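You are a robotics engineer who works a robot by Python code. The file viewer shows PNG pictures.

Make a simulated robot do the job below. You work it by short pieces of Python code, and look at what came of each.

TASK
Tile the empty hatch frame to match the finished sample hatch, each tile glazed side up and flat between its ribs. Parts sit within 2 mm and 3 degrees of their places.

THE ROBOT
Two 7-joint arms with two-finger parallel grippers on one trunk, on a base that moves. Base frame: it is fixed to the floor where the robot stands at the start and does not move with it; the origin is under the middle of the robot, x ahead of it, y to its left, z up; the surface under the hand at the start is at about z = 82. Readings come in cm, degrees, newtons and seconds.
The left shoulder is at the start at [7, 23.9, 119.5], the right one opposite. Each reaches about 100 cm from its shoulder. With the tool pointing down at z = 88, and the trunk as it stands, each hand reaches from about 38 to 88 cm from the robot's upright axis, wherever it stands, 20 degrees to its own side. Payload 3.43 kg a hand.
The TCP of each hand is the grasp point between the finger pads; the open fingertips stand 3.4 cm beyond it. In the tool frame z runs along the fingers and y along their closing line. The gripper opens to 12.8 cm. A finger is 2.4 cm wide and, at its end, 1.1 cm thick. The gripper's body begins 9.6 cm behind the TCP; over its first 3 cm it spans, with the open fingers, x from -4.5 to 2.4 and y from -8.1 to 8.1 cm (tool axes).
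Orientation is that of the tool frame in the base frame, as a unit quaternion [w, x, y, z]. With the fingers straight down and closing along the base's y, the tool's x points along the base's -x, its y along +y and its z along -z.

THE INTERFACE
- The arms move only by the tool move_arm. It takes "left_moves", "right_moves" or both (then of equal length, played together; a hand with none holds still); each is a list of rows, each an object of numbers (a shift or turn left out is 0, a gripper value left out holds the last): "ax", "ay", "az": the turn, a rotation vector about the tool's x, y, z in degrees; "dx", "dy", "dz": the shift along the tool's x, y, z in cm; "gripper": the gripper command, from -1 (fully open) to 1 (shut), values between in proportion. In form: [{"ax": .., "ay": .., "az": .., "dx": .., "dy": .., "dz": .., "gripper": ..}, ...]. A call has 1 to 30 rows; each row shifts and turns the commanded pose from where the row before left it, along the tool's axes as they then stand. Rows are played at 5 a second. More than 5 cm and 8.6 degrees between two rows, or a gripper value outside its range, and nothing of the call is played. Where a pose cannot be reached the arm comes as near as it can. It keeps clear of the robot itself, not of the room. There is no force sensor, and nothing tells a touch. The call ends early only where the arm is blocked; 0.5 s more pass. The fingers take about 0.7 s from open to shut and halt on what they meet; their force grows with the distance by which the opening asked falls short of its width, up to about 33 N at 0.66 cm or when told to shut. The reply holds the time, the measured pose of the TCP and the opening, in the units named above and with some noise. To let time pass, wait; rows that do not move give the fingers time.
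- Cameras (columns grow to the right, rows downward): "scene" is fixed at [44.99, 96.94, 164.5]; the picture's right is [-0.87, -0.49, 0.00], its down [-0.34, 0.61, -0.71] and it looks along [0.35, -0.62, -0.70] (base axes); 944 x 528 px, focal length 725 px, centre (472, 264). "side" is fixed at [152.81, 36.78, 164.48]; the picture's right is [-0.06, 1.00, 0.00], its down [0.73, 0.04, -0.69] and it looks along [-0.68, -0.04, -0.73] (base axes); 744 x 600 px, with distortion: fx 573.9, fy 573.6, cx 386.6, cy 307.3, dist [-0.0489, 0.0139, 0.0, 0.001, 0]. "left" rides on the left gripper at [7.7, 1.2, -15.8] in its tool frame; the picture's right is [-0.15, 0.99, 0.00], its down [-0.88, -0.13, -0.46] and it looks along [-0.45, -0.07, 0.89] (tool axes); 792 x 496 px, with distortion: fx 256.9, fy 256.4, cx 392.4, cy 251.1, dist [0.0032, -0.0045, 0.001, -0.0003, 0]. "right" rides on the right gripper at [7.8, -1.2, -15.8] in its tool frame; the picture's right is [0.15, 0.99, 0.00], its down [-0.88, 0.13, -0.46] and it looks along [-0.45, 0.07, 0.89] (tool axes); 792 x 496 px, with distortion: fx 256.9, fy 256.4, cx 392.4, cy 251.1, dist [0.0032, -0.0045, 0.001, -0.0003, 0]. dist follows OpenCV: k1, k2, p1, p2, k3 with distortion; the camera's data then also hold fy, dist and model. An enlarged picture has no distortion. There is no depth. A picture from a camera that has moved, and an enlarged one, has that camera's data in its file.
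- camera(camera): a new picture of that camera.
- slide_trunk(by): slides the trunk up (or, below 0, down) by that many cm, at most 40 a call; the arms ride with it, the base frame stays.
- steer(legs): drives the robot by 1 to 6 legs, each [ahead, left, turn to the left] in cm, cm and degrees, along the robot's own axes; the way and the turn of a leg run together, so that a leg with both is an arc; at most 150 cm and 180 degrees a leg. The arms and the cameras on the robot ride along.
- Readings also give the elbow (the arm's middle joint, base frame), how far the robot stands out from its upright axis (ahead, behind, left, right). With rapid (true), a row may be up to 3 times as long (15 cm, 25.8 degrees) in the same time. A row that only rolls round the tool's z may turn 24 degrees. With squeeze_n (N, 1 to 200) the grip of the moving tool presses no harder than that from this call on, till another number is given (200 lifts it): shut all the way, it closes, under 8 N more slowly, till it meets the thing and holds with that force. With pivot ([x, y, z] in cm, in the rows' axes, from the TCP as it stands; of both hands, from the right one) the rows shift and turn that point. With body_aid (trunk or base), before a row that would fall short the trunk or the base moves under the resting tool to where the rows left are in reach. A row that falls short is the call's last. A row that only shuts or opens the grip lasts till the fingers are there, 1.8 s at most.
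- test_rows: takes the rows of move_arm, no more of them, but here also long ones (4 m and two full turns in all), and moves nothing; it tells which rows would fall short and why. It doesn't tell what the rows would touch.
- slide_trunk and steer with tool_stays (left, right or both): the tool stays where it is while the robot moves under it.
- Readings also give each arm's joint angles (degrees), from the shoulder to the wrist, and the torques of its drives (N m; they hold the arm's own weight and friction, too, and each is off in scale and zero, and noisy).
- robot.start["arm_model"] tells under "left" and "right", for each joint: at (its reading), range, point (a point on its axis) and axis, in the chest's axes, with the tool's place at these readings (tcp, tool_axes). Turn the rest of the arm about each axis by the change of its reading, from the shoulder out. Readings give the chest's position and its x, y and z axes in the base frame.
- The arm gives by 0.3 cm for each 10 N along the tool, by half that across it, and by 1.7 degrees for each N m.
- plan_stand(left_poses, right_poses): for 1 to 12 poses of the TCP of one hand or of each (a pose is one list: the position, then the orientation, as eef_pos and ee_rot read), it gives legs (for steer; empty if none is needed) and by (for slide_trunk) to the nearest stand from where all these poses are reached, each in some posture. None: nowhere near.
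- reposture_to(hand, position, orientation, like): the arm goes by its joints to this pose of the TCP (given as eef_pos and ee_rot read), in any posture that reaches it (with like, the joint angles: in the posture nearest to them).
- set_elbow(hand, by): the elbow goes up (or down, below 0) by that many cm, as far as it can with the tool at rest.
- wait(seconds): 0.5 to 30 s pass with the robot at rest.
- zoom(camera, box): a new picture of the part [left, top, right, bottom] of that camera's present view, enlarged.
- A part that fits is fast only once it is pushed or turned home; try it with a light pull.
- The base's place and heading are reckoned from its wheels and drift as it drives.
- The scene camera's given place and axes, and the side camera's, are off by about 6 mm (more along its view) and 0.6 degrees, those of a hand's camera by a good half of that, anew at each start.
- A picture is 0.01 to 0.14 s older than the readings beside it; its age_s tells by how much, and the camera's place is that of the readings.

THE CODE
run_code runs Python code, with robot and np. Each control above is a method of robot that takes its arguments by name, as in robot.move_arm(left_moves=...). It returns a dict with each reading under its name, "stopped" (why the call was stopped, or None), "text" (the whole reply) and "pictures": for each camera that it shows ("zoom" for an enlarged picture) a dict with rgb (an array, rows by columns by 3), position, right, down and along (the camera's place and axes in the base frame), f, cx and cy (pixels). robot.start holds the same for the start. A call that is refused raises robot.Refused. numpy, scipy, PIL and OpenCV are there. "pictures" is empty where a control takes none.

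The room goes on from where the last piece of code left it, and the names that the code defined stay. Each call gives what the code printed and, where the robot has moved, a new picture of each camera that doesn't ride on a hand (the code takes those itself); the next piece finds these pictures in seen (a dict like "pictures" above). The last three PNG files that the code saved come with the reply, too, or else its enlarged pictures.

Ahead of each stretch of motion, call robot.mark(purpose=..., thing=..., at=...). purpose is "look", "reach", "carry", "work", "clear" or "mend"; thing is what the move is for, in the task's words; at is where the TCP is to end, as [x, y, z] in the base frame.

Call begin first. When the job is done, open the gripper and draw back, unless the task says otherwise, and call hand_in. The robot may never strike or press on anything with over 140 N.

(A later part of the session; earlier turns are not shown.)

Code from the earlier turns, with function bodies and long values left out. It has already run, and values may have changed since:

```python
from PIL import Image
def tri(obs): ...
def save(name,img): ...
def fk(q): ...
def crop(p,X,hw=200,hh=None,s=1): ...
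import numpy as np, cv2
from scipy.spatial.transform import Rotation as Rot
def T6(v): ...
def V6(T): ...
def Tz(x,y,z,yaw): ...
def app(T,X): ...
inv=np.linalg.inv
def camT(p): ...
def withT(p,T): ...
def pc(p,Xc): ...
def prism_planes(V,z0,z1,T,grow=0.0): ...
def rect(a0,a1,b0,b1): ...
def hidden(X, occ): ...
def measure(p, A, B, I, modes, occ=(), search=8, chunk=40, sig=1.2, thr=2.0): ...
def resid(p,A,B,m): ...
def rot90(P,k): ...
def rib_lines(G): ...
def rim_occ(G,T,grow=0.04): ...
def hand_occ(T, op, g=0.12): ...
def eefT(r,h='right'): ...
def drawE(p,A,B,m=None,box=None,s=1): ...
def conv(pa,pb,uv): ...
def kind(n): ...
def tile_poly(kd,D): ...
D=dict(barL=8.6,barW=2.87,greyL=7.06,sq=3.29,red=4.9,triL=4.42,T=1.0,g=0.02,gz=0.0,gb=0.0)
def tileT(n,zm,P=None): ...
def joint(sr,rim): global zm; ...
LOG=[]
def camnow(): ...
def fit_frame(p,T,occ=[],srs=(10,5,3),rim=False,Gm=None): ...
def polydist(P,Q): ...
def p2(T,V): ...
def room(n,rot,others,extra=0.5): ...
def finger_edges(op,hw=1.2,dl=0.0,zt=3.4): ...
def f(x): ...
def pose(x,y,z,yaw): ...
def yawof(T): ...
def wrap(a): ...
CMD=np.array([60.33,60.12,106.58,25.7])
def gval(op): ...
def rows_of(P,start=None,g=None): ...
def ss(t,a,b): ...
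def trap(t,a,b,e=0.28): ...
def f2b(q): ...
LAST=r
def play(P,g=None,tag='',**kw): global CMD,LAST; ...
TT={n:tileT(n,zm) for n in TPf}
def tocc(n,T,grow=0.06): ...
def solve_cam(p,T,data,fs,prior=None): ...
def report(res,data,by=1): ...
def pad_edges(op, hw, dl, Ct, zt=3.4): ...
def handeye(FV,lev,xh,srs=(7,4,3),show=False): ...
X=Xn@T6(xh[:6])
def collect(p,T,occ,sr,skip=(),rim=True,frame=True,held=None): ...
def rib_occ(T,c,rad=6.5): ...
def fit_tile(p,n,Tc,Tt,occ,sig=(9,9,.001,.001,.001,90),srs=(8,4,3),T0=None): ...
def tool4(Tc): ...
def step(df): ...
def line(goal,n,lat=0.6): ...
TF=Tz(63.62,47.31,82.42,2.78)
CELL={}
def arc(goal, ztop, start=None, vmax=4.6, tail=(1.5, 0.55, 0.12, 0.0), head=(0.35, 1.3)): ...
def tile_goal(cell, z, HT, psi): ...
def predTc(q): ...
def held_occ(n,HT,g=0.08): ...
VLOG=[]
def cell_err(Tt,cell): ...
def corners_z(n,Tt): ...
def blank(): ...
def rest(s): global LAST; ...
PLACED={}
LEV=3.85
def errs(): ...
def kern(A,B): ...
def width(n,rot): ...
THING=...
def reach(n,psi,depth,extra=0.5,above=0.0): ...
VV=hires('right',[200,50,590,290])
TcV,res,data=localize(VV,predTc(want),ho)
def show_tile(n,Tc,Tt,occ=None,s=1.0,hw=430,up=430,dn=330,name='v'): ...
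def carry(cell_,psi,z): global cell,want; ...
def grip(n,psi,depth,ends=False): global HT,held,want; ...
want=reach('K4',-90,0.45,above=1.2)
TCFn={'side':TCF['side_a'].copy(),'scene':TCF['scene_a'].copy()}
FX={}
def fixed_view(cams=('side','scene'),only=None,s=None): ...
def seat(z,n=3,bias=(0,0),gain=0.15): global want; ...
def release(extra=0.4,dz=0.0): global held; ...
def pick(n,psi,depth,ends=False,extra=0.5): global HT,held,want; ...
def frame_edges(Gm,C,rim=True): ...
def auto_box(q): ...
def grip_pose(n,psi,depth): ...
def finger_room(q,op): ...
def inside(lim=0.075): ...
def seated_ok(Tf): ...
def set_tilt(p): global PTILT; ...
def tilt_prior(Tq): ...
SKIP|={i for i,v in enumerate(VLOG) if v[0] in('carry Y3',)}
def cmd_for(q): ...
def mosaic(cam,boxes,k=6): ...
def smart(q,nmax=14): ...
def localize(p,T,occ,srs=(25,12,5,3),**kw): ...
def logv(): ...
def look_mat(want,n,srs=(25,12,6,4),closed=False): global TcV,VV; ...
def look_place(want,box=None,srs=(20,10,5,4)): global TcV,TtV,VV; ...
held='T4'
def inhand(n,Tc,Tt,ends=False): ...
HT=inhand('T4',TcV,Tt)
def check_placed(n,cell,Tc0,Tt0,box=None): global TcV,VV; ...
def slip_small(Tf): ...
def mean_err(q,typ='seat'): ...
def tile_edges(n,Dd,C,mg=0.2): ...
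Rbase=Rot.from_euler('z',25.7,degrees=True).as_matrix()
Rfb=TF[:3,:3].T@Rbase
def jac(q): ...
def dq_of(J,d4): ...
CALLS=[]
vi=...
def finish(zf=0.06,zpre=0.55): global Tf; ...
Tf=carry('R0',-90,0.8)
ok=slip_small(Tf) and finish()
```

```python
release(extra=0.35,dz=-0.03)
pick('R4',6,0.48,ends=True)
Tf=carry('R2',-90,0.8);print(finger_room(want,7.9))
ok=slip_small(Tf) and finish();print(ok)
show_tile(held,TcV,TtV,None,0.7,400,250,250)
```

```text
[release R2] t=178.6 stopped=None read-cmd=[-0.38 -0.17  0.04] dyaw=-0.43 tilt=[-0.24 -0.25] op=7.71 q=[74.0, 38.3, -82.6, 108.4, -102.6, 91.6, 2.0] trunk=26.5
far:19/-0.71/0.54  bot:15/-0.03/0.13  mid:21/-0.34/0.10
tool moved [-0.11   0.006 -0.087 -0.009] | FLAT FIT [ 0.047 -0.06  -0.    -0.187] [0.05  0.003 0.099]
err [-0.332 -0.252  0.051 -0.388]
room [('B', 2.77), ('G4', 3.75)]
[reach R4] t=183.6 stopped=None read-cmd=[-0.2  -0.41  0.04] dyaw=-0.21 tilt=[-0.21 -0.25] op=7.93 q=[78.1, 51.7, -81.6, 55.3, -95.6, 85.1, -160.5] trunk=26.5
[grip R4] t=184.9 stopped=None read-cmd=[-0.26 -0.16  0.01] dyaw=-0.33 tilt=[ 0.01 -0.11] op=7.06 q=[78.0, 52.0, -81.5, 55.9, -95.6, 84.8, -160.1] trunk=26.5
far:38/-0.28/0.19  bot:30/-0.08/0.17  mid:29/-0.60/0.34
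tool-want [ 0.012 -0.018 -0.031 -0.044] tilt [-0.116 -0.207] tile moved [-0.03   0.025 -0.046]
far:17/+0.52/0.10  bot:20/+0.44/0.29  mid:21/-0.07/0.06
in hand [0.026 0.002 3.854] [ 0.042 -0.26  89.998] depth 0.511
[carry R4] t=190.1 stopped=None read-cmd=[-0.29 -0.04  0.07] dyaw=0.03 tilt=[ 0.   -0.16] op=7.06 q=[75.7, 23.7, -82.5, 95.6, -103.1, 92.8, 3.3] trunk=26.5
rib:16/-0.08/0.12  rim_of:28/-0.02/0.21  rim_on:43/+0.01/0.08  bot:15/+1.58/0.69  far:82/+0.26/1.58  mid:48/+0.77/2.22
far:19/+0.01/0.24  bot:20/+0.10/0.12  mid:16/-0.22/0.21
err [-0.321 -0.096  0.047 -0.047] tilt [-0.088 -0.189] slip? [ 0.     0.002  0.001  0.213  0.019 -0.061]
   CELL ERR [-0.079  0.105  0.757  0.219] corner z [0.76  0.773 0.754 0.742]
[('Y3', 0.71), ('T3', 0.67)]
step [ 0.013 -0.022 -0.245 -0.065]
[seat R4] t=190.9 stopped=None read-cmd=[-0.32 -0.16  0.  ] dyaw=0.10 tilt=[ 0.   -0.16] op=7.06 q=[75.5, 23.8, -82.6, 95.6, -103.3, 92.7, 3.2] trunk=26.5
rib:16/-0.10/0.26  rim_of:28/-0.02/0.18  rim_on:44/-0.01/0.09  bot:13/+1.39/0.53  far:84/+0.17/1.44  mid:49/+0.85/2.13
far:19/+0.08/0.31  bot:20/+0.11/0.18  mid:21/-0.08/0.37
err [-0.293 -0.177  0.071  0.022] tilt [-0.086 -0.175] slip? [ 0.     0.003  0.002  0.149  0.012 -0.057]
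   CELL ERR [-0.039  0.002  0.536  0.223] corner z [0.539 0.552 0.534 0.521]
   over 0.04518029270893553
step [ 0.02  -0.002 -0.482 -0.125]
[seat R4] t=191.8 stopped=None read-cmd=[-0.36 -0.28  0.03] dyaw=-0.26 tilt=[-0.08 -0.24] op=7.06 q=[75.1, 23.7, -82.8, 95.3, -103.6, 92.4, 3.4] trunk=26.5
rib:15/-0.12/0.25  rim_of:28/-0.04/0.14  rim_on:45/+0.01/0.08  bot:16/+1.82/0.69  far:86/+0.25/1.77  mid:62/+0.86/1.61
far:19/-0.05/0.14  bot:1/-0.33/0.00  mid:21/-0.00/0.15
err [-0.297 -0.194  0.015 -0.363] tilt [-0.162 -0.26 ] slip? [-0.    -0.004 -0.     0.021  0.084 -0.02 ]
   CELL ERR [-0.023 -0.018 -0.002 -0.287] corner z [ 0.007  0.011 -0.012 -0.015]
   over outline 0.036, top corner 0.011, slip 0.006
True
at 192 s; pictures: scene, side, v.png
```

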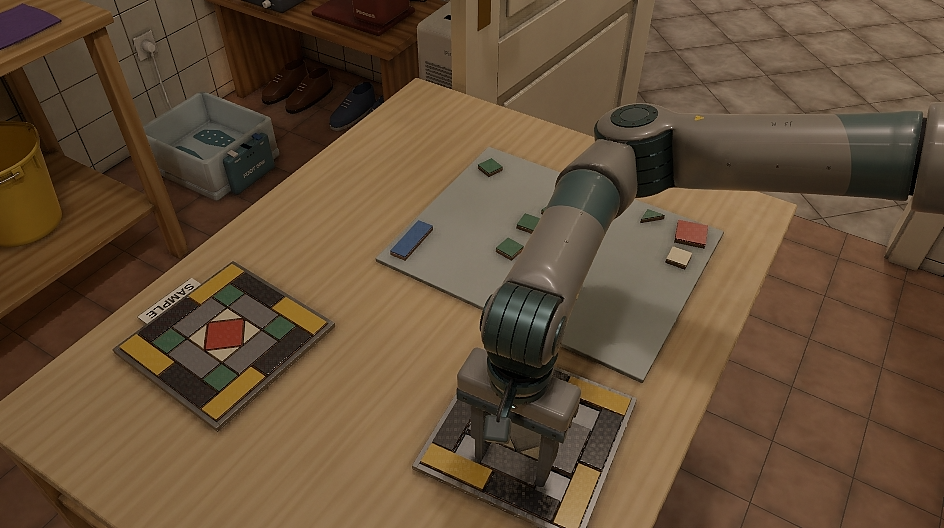

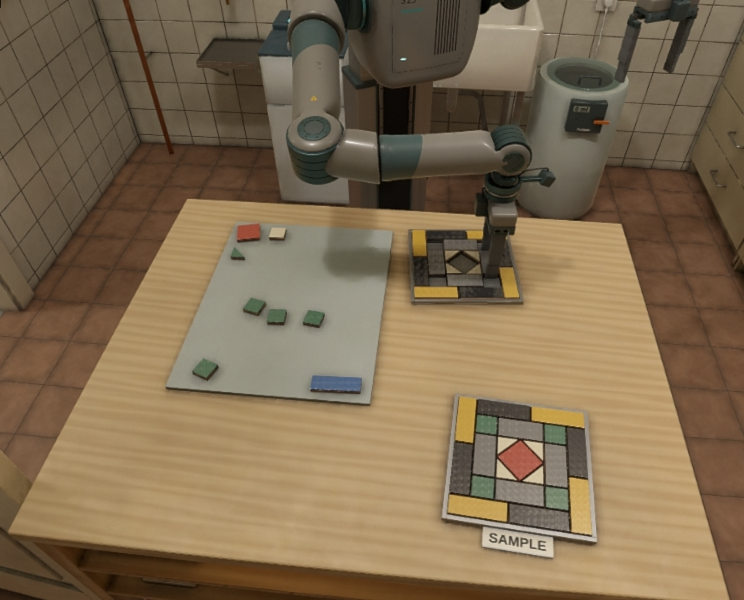

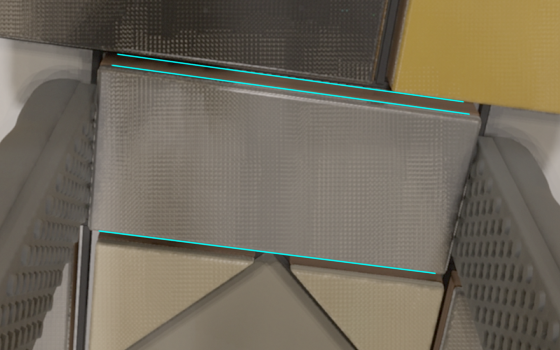

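```python
release(extra=0.35,dz=0.02)
want=reach('D',-82,0.22,extra=0.45,above=0.7);Tt=look_mat(want,'D')
fixed_view()
```

```text
[release R4] t=192.3 stopped=None read-cmd=[-0.35 -0.3   0.01] dyaw=-0.26 tilt=[-0.15 -0.33] op=7.73 q=[75.1, 23.7, -82.8, 95.2, -103.6, 92.4, 3.4] trunk=26.5
far:19/-0.13/0.13  mid:18/-0.15/0.20
tool moved [ 0.012 -0.019 -0.005  0.003] | FLAT FIT [-0.023  0.    -0.    -0.277] [0.05  0.004 0.116]
err [-0.287 -0.218 -0.01  -0.361]
room [('X', 1.74), ('C', 4.18)]
[reach D] t=197.4 stopped=None read-cmd=[-0.31 -0.04  0.03] dyaw=-0.37 tilt=[0.15 0.18] op=5.77 q=[65.0, 100.0, -83.7, 131.8, -99.4, 73.3, -42.1] trunk=26.5
bot:31/-0.20/0.28  far:71/+0.11/0.66  mid:25/-0.20/0.33
tool-want [ 0.104  0.1   -0.081 -0.104] tilt [0.011 0.117] tile moved [ 0.004 -0.001  0.127]
side frame moved [ 0.004 -0.002  0.004] 75 0.22
scene frame moved [ 0.004 -0.007  0.01 ] 149 0.27
at 197 s; pictures: scene, side, fx_side.png, fx_scene.png
```

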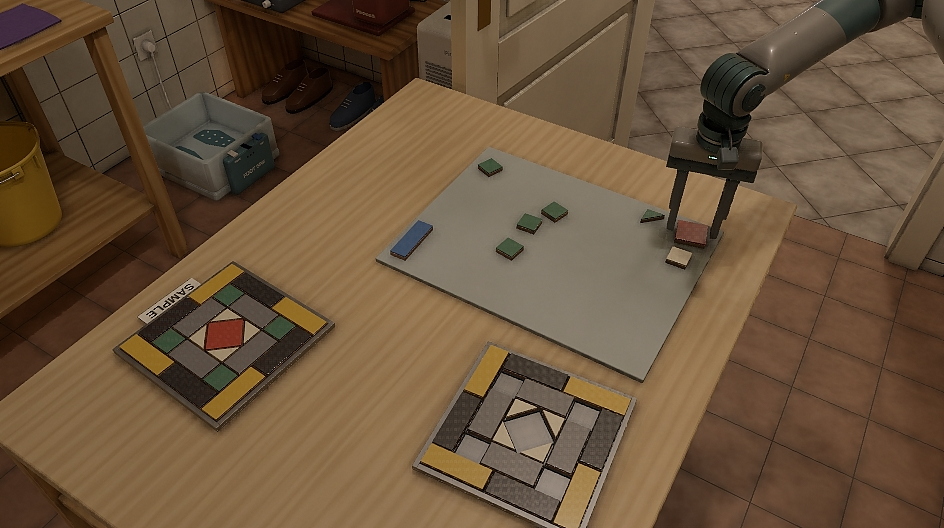

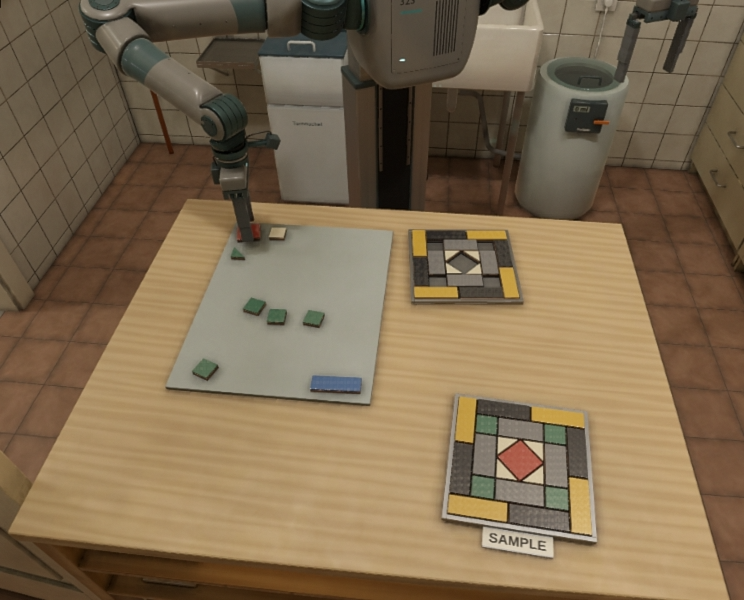

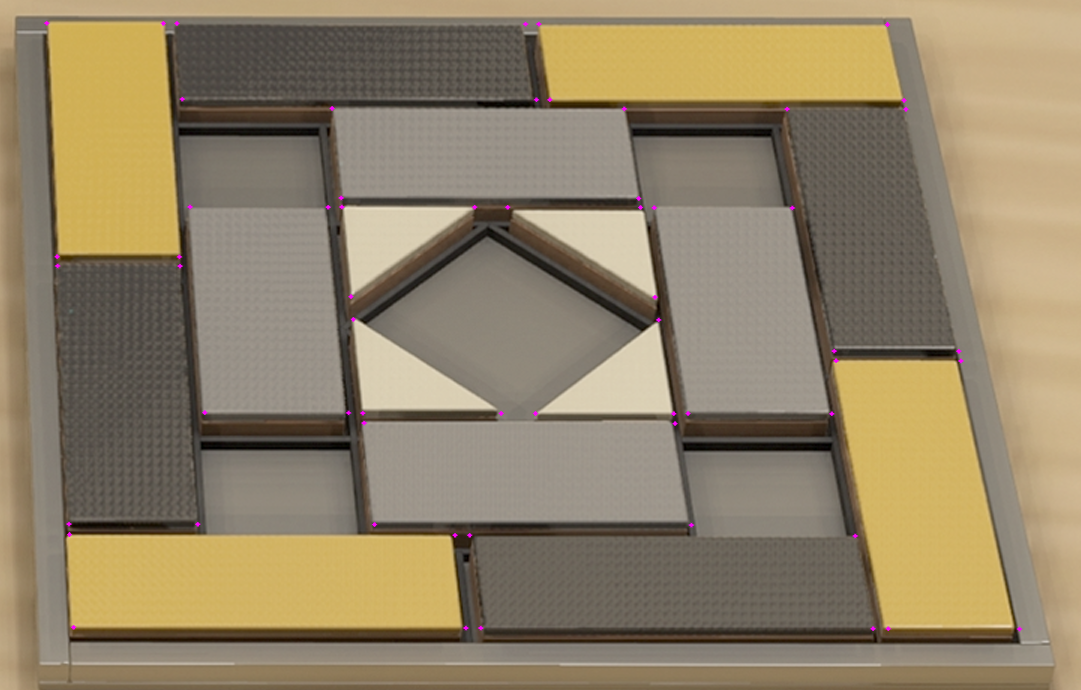

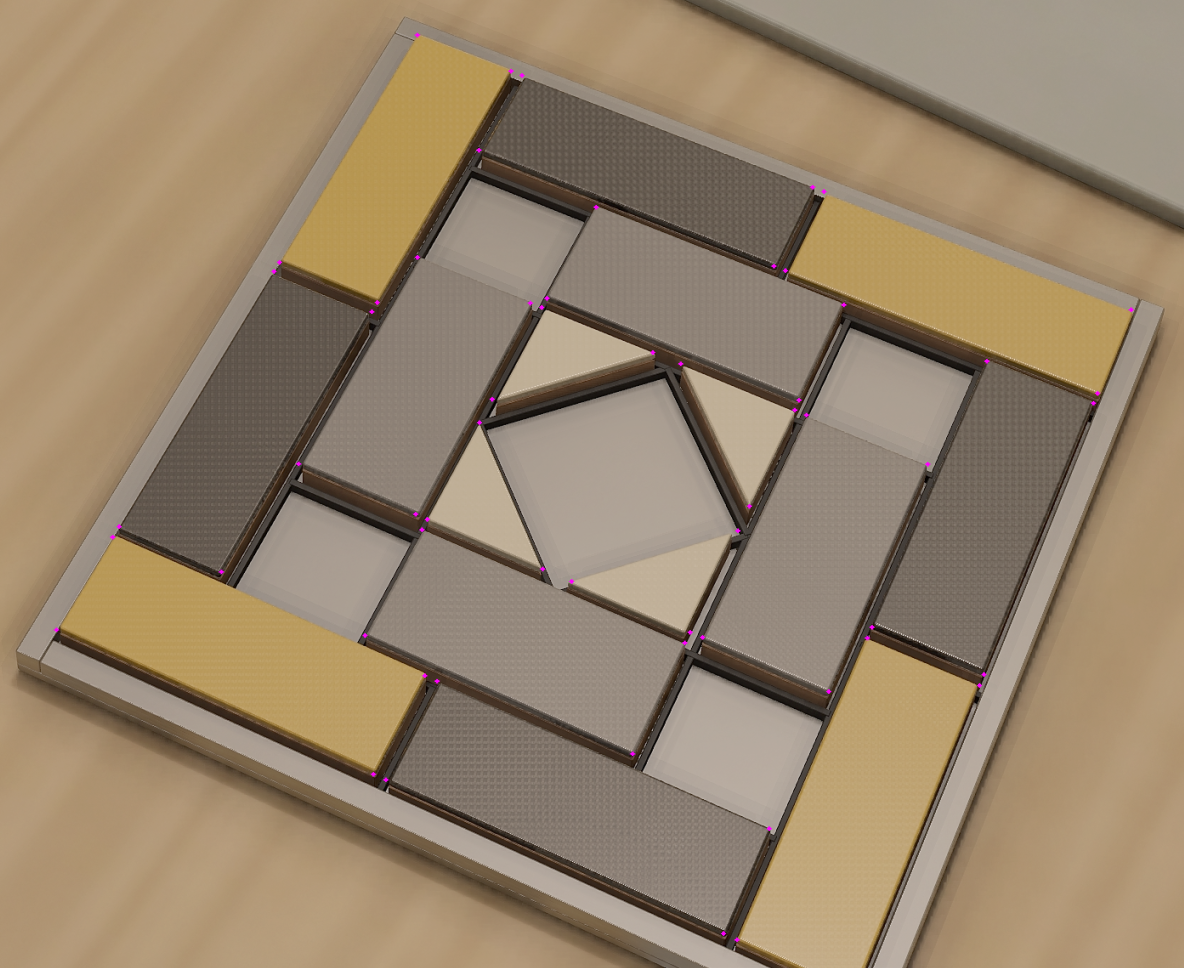

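```python
def grip(n,psi,depth):
    global want,HT,held
    want=grip_pose(n,psi,depth);goal=cmd_for(want);df=want-tool4(TcV);df[3]=wrap(df[3]);goal=goal+0.15*(step(df)-goal)
    P=line(goal,3);P=np.r_[P,P[-1:]]
    play(P,[None]*3+[1.0],'grip '+n,squeeze_n=8);Tt=look_mat(want,n,closed=True,srs=(14,6,4));HT=inhand(n,TcV,Tt);held=n
grip('D',-82,0.22)
show_tile('D',TcV,inv(TcV)@inv(X)@HT,hand_occ(inv(X),LAST['right_opening'],0.05),1.2,330,280,250)
```

```text
[grip D] t=199.3 stopped=None read-cmd=[-0.47 -0.15  0.1 ] dyaw=-0.02 tilt=[-0.27  0.22] op=4.88 q=[64.3, 99.9, -84.3, 131.6, -100.0, 72.3, -42.6] trunk=26.5
far:51/-0.10/0.96  bot:19/-0.33/0.28  mid:21/-0.31/0.42
tool-want [-0.094 -0.057 -0.002  0.294] tilt [-0.262  0.088] tile moved [0.119 0.068 0.387]
bot:12/+0.38/0.13  far:21/+0.60/0.58
in hand [-0.035  0.004  4.143] [  0.292   0.093 -89.999] depth 0.222
at 199 s; pictures: scene, side, v.png
```

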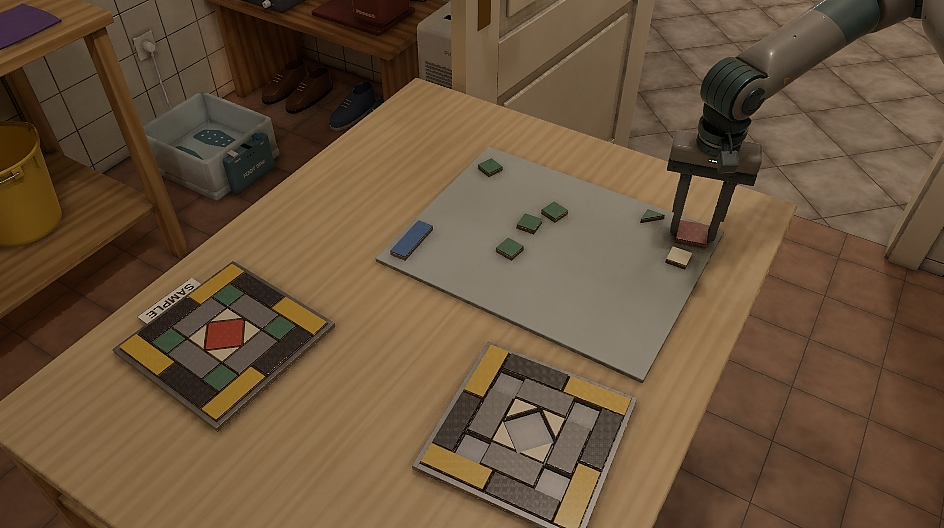

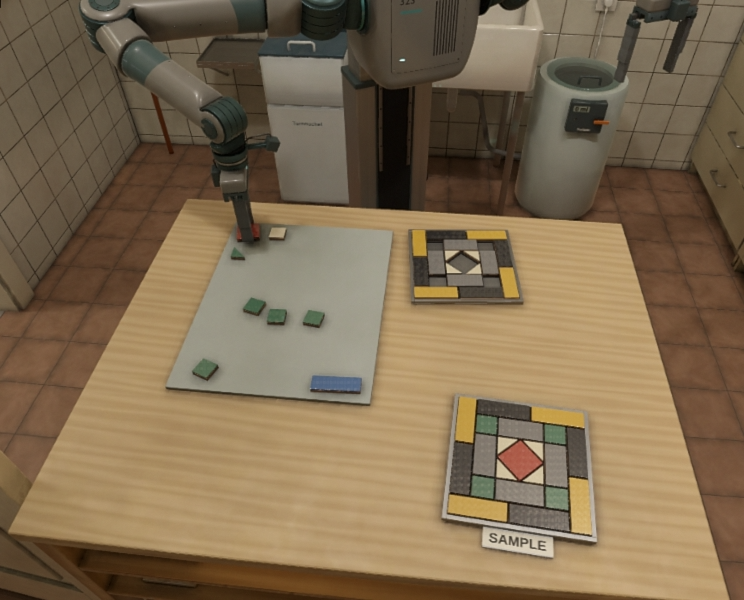

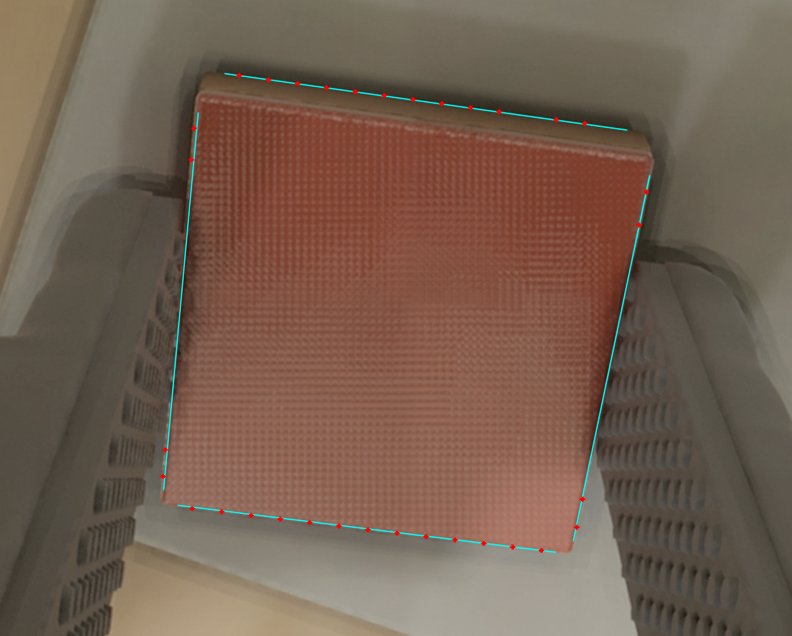

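```python
Tf=carry('D',-45,1.2)
if slip_small(Tf) and inside()<0.2:
    Tf=seat(0.5,n=3,gain=0.0);print(inside())
show_tile(held,TcV,TtV,None,0.9,400,330,300)
```

```text
[carry D] t=204.2 stopped=None read-cmd=[-0.25 -0.07  0.01] dyaw=-0.25 tilt=[-0.17  0.19] op=4.84 q=[76.3, 31.2, -82.5, 103.0, -101.4, 92.6, -41.4] trunk=26.5
rib:95/-0.04/0.53  rim_of:106/-0.07/0.20  rim_if:34/-0.63/0.24  far:120/+0.23/2.57  mid:52/-0.81/1.95  bot:31/+0.71/2.00
bot:14/+0.37/0.29  far:21/+1.76/1.13
err [-0.26  -0.112 -0.023 -0.392] tilt [-0.237  0.104] slip? [ 0.006 -0.046  0.013  0.403  0.115  0.009]
   CELL ERR [ 0.023  0.049  1.166 -0.121] corner z [1.178 1.165 1.155 1.168]
at 204 s; pictures: scene, side, v.png
```

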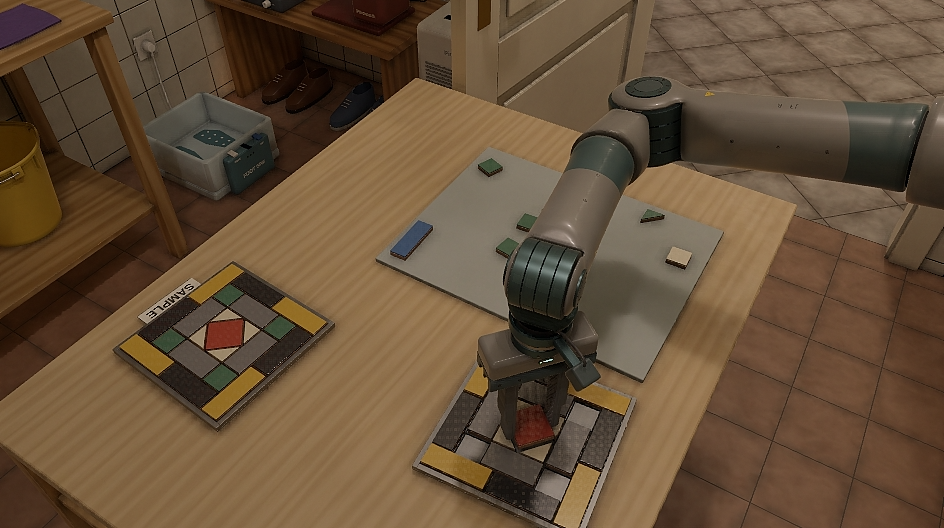

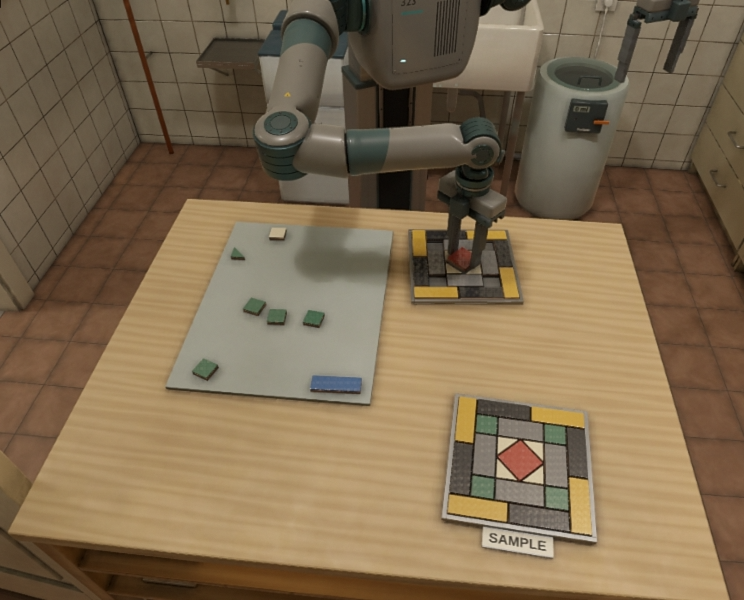

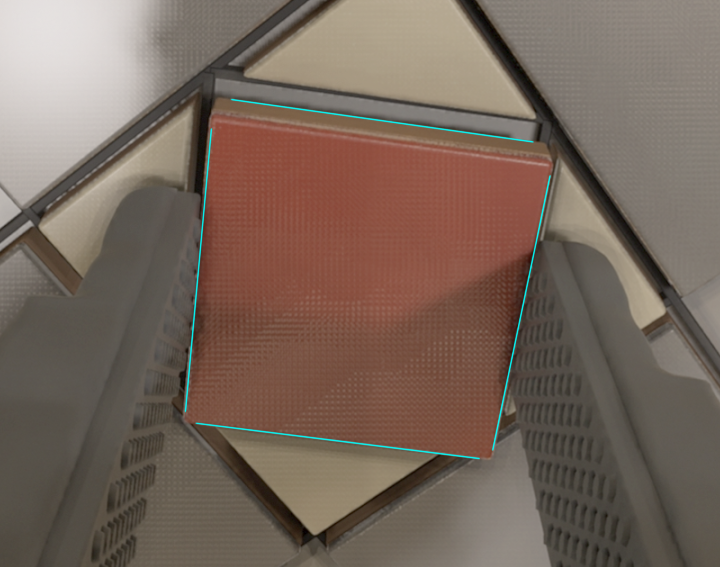

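```python
def corner_zoom(n,Tt,name='v',s=4,h=55):
    T=TcV@Tt;A,B,I,M,K=tile_edges(n,D,inv(T)[:3,3]);V=tile_poly(kind(n),D);ims=[]
    for v in V:
        c=pc(VV,app(T,[v[0]*.9,v[1]*.9,.7]));q=dict(VV);l,t=int(c[0]-h),int(c[1]-h);q['rgb']=np.clip(255*(VV['rgb'][t:t+2*h,l:l+2*h]/255.)**0.6,0,255).astype(np.uint8);q['cx']=VV['cx']-l;q['cy']=VV['cy']-t
        ims.append(drawE(q,app(T,A),app(T,B),None,None,s))
    save(name,np.concatenate([np.concatenate(ims[:2],1),np.concatenate((ims+ims)[2:4],1)]))
corner_zoom('D',TtV)
T=TcV@TtV;A,B,I,M,K=tile_edges('D',D,inv(T)[:3,3]);m=measure(VV,app(T,A),app(T,B),I@T[:3,:3].T,M,hand_occ(inv(X),4.84,0.05),search=6,chunk=25)
for e in range(len(K)): print(K[e],m[m[:,0]==e][:,7].round(1))
```

```text
('bot', 0) [-0.3 -4.1 -3.8 -4.2 -3.7 -4.1 -3.5 -4.1 -3.8 -3.9 -4.1 -4.  -3.5 -4.7]
('far', 1) [-2.1 -1.9 -1.2]
('far', 2) [-0.7 -0.4 -0.2 -0.2 -0.1  0.   0.2  0.1  0.5  0.4  0.6  0.5  0.3]
('far', 3) [-0.6 -0.3  0.1 -0.1]
at 204 s; pictures: v.png
```

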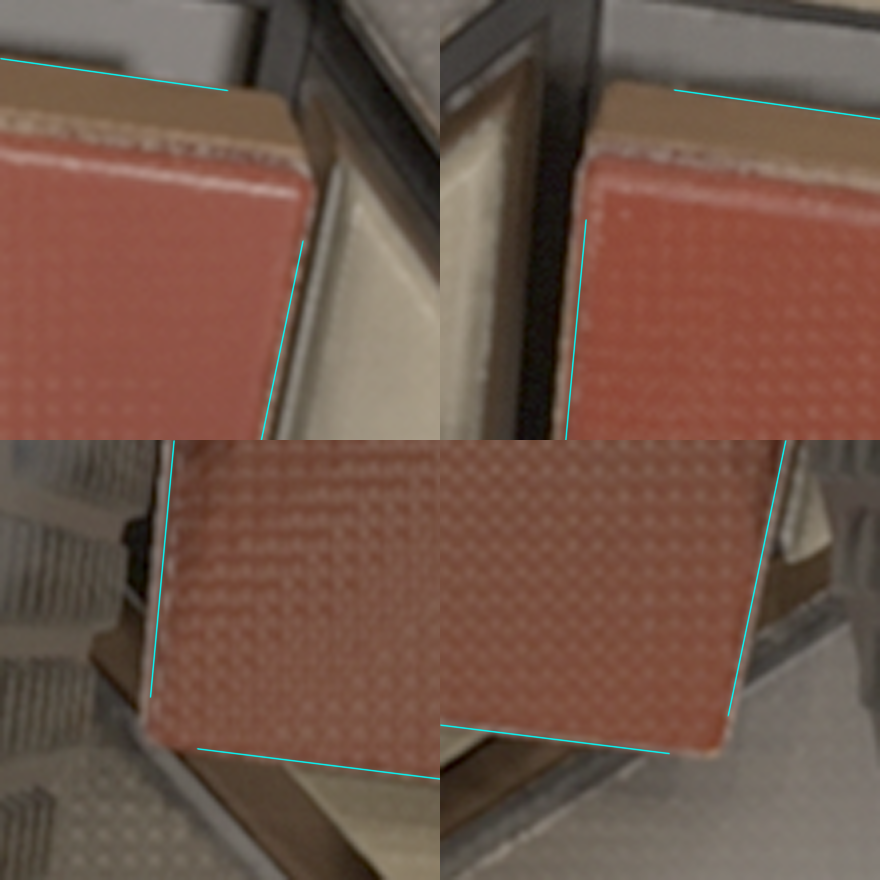

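```python
Tf=seat(0.5,n=3,gain=0.0);print(inside());corner_zoom('D',TtV,s=3)
```

```text
step [-0.012 -0.007 -0.699  0.021]
[seat D] t=205.2 stopped=None read-cmd=[-0.17 -0.12  0.04] dyaw=-0.27 tilt=[-0.17  0.19] op=4.84 q=[75.8, 31.2, -82.8, 102.8, -102.0, 92.1, -41.6] trunk=26.5
rib:94/-0.09/0.57  rim_of:102/-0.08/0.25  rim_if:33/-0.71/0.19  far:124/+0.28/2.44  mid:56/-0.75/2.05  bot:31/+0.70/3.04
bot:14/+0.15/0.21  far:20/+0.29/0.27
err [-0.254 -0.094 -0.013 -0.399] tilt [-0.242  0.113] slip? [ 0.004 -0.006  0.008  0.198 -0.037  0.069]
   CELL ERR [ 0.016  0.06   0.478 -0.106] corner z [0.49  0.477 0.466 0.479]
0.05860208424537783
at 205 s; pictures: scene, side, v.png
```

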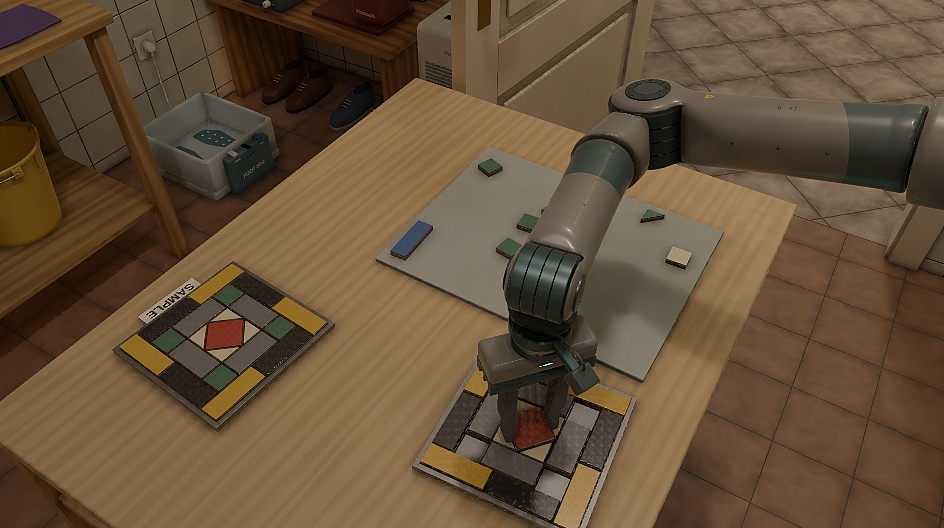

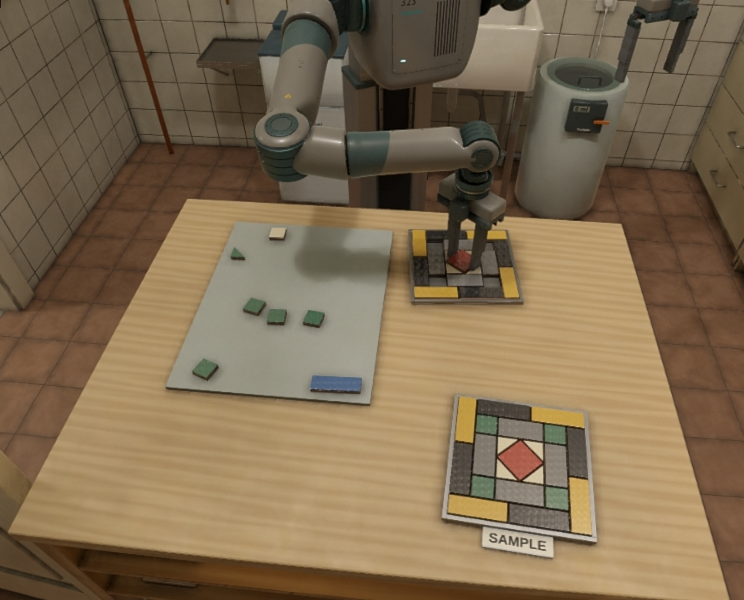

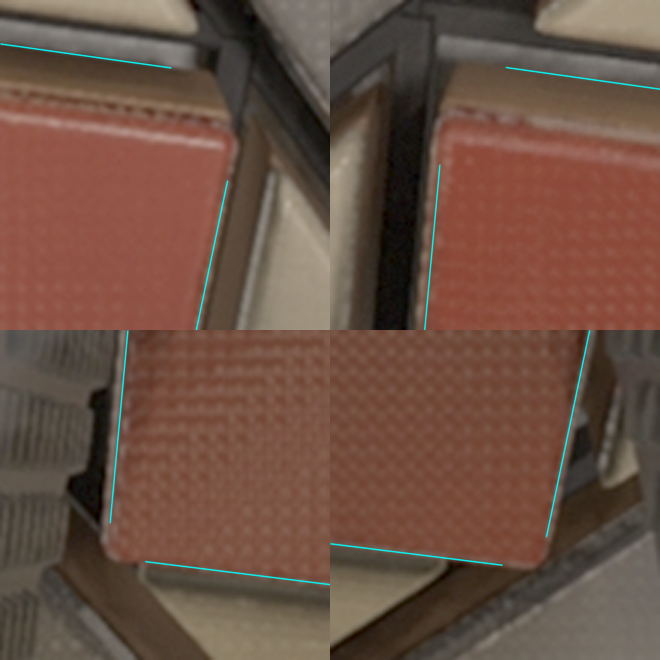

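```python
Tf=seat(0.22,n=2,gain=0.2);print(inside(),'fingertip z',corners_z(held,TtV).mean()+HT[2,3]-3.4);corner_zoom('D',TtV,s=3)
```

```text
step [-0.01  -0.039 -0.267  0.055]
[seat D] t=205.9 stopped=None read-cmd=[-0.24 -0.03 -0.03] dyaw=-0.33 tilt=[-0.17  0.19] op=4.84 q=[75.6, 31.2, -82.9, 102.8, -102.1, 92.0, -41.5] trunk=26.5
rib:95/-0.04/0.54  rim_of:103/-0.09/0.25  rim_if:33/-0.72/0.24  far:124/+0.31/2.41  mid:54/-0.83/1.84  bot:32/+0.73/2.90
far:20/+0.07/0.28
err [-0.313 -0.074  0.046 -0.486] tilt [-0.222  0.079] slip? [-0.001  0.001  0.003 -0.024 -0.045  0.157]
   CELL ERR [-0.055  0.043  0.27  -0.138] corner z [0.28  0.268 0.26  0.273]
0.07469068844692694 fingertip z 1.0128078854006133
at 206 s; pictures: scene, side, v.png
```

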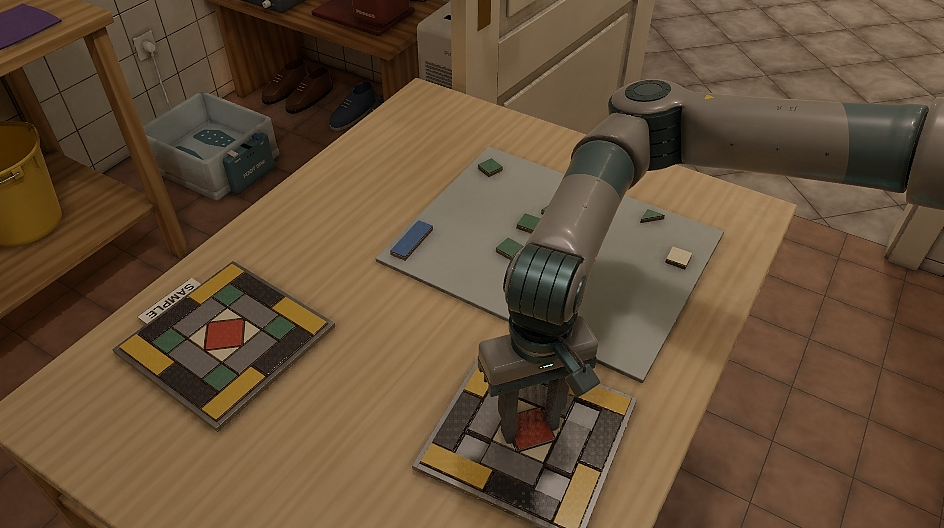

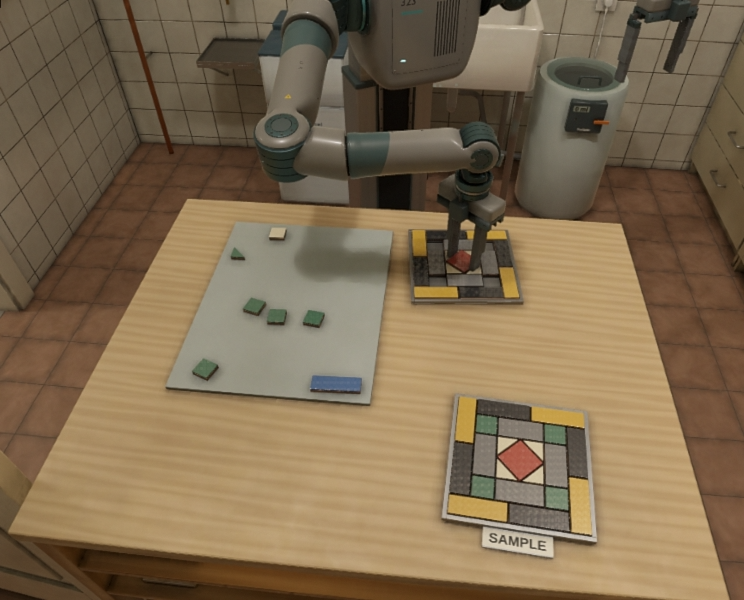

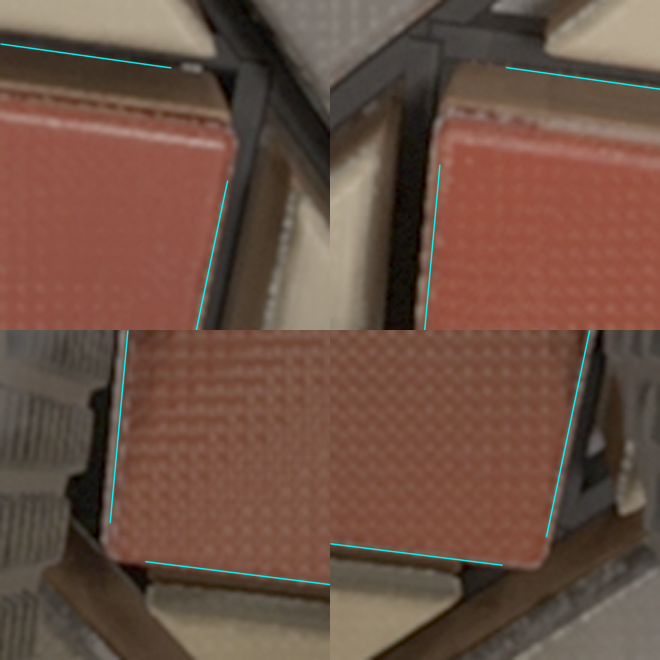

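```python
def release(extra=0.4,dz=0.0,dxy=(0,0)):
    global held
    robot.mark(purpose="clear",thing=THING[held[0]],at=CMD[:3].round(1).tolist())
    play([step(np.array([*dxy,dz,0]))],[gval(LAST['right_opening']+2*extra)],'release '+held,squeeze_n=200)
    check_placed(held,cell,TcV,TtV);print('err',errs()[1][-1]);n=held;held=None;return n
n=release(extra=0.25,dz=-0.01,dxy=(0.02,-0.02));corner_zoom(n,TT[n],s=3)
```

```text
[release D] t=206.5 stopped=None read-cmd=[-0.25  0.   -0.02] dyaw=0.18 tilt=[-0.11  0.04] op=5.34 q=[75.6, 31.1, -83.0, 102.8, -102.2, 92.0, -41.9] trunk=26.5
far:38/+0.46/0.63
tool moved [ 0.007 -0.001 -0.004  0.48 ] | FLAT FIT [-0.069  0.022  0.    -0.121] [0.006 0.007 0.215]
err [-0.322 -0.061  0.052 -0.006]
at 207 s; pictures: scene, side, v.png
```

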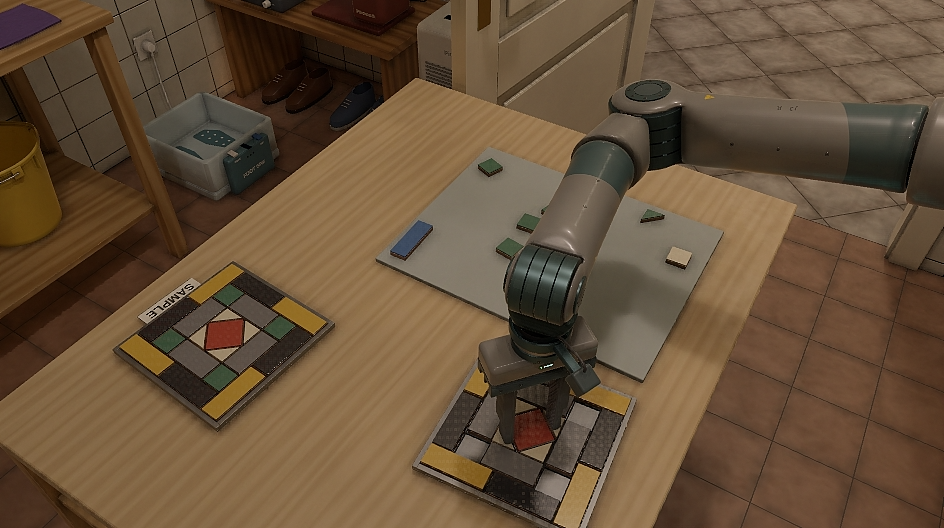

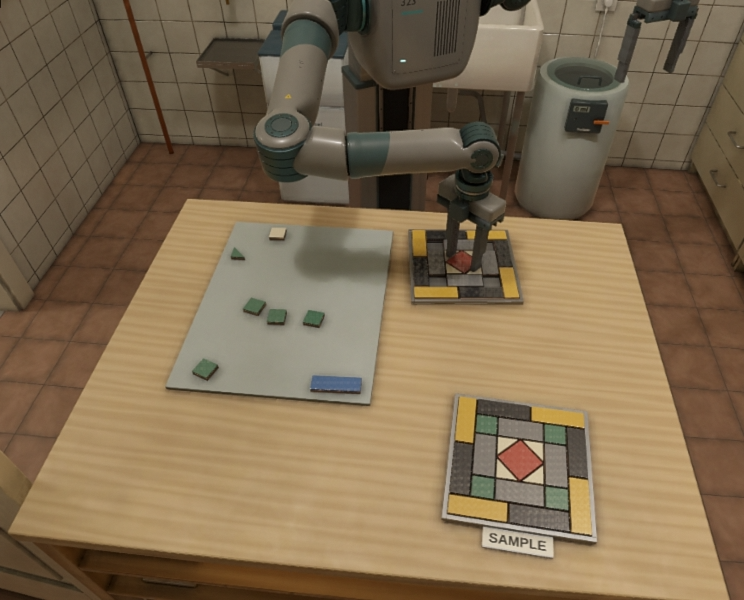

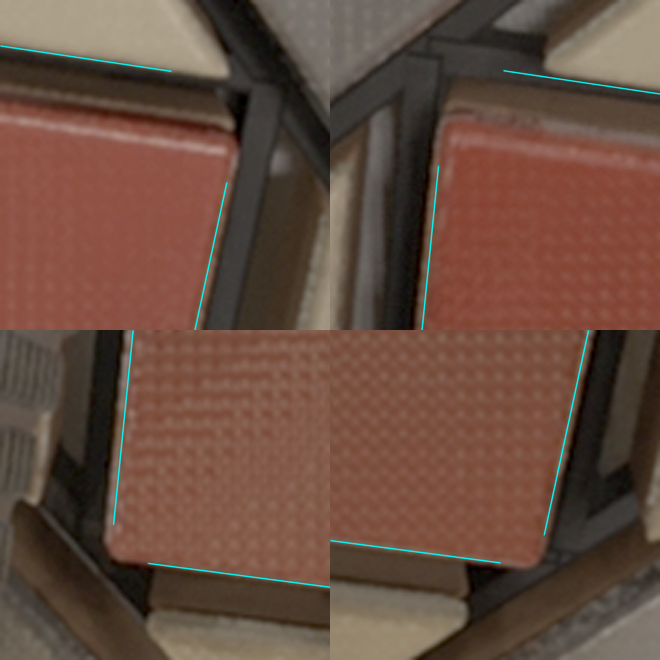

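```python
SKIP|={len(VLOG)-1}
want=reach('G3',-14,0.2,extra=0.45,above=0.7);Tt=look_mat(want,'G3')
fixed_view()
for cam,s_ in(('side',3),('scene',2)):
    p=FX[cam];u=pc(p,app(TCFn[cam],[[a,b,.9] for a in(-4.6,4.6) for b in(-4.6,4.6)]));l,t=u.min(0).astype(int);r_,b_=u.max(0).astype(int)
    im=np.array(Image.open('fx_'+cam+'.png'));sc=s_
    im=cv2.resize(np.clip(255*(p['rgb'][t:b_,l:r_]/255.)**0.7,0,255).astype(np.uint8),None,fx=sc,fy=sc,interpolation=cv2.INTER_CUBIC)
    for n,c in PLACED.items():
        if n[0] in 'TD':
            V=tile_poly(kind(n),D)
            for q in (pc(p,app(TCFn[cam]@Tz(CELL[c][0],CELL[c][1],0,CELL[c][2]),np.c_[V,np.full(len(V),D['T'])]))-[l,t])*sc: cv2.circle(im,tuple(((q-.5)*16).astype(int).tolist()),40,(255,0,255),-1,cv2.LINE_AA,4)
    save('fx_'+cam,im)
```

```text
room [('G2', 6.84), ('G2', 2.0)]
[reach G3] t=210.1 stopped=None read-cmd=[-0.47 -0.09  0.17] dyaw=-0.27 tilt=[-0.24 -0.09] op=4.16 q=[75.2, 59.8, -80.1, 88.8, -97.2, 86.9, -115.0] trunk=26.5
rib:44/-0.21/0.14  rim_of:22/+0.07/0.11  rim_on:36/-0.11/0.05  mid:55/-0.17/0.77  far:70/-0.46/0.70  bot:16/+0.33/0.28
tool-want [-0.094  0.048  0.116  0.023] tilt [-0.353 -0.063] tile moved [-0.002 -0.004 -0.114]
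side frame moved [ 0.004 -0.008  0.017] 69 0.27
scene frame moved [ 0.005 -0.008  0.01 ] 138 0.31
at 210 s; pictures: scene, side, fx_side.png, fx_scene.png
```

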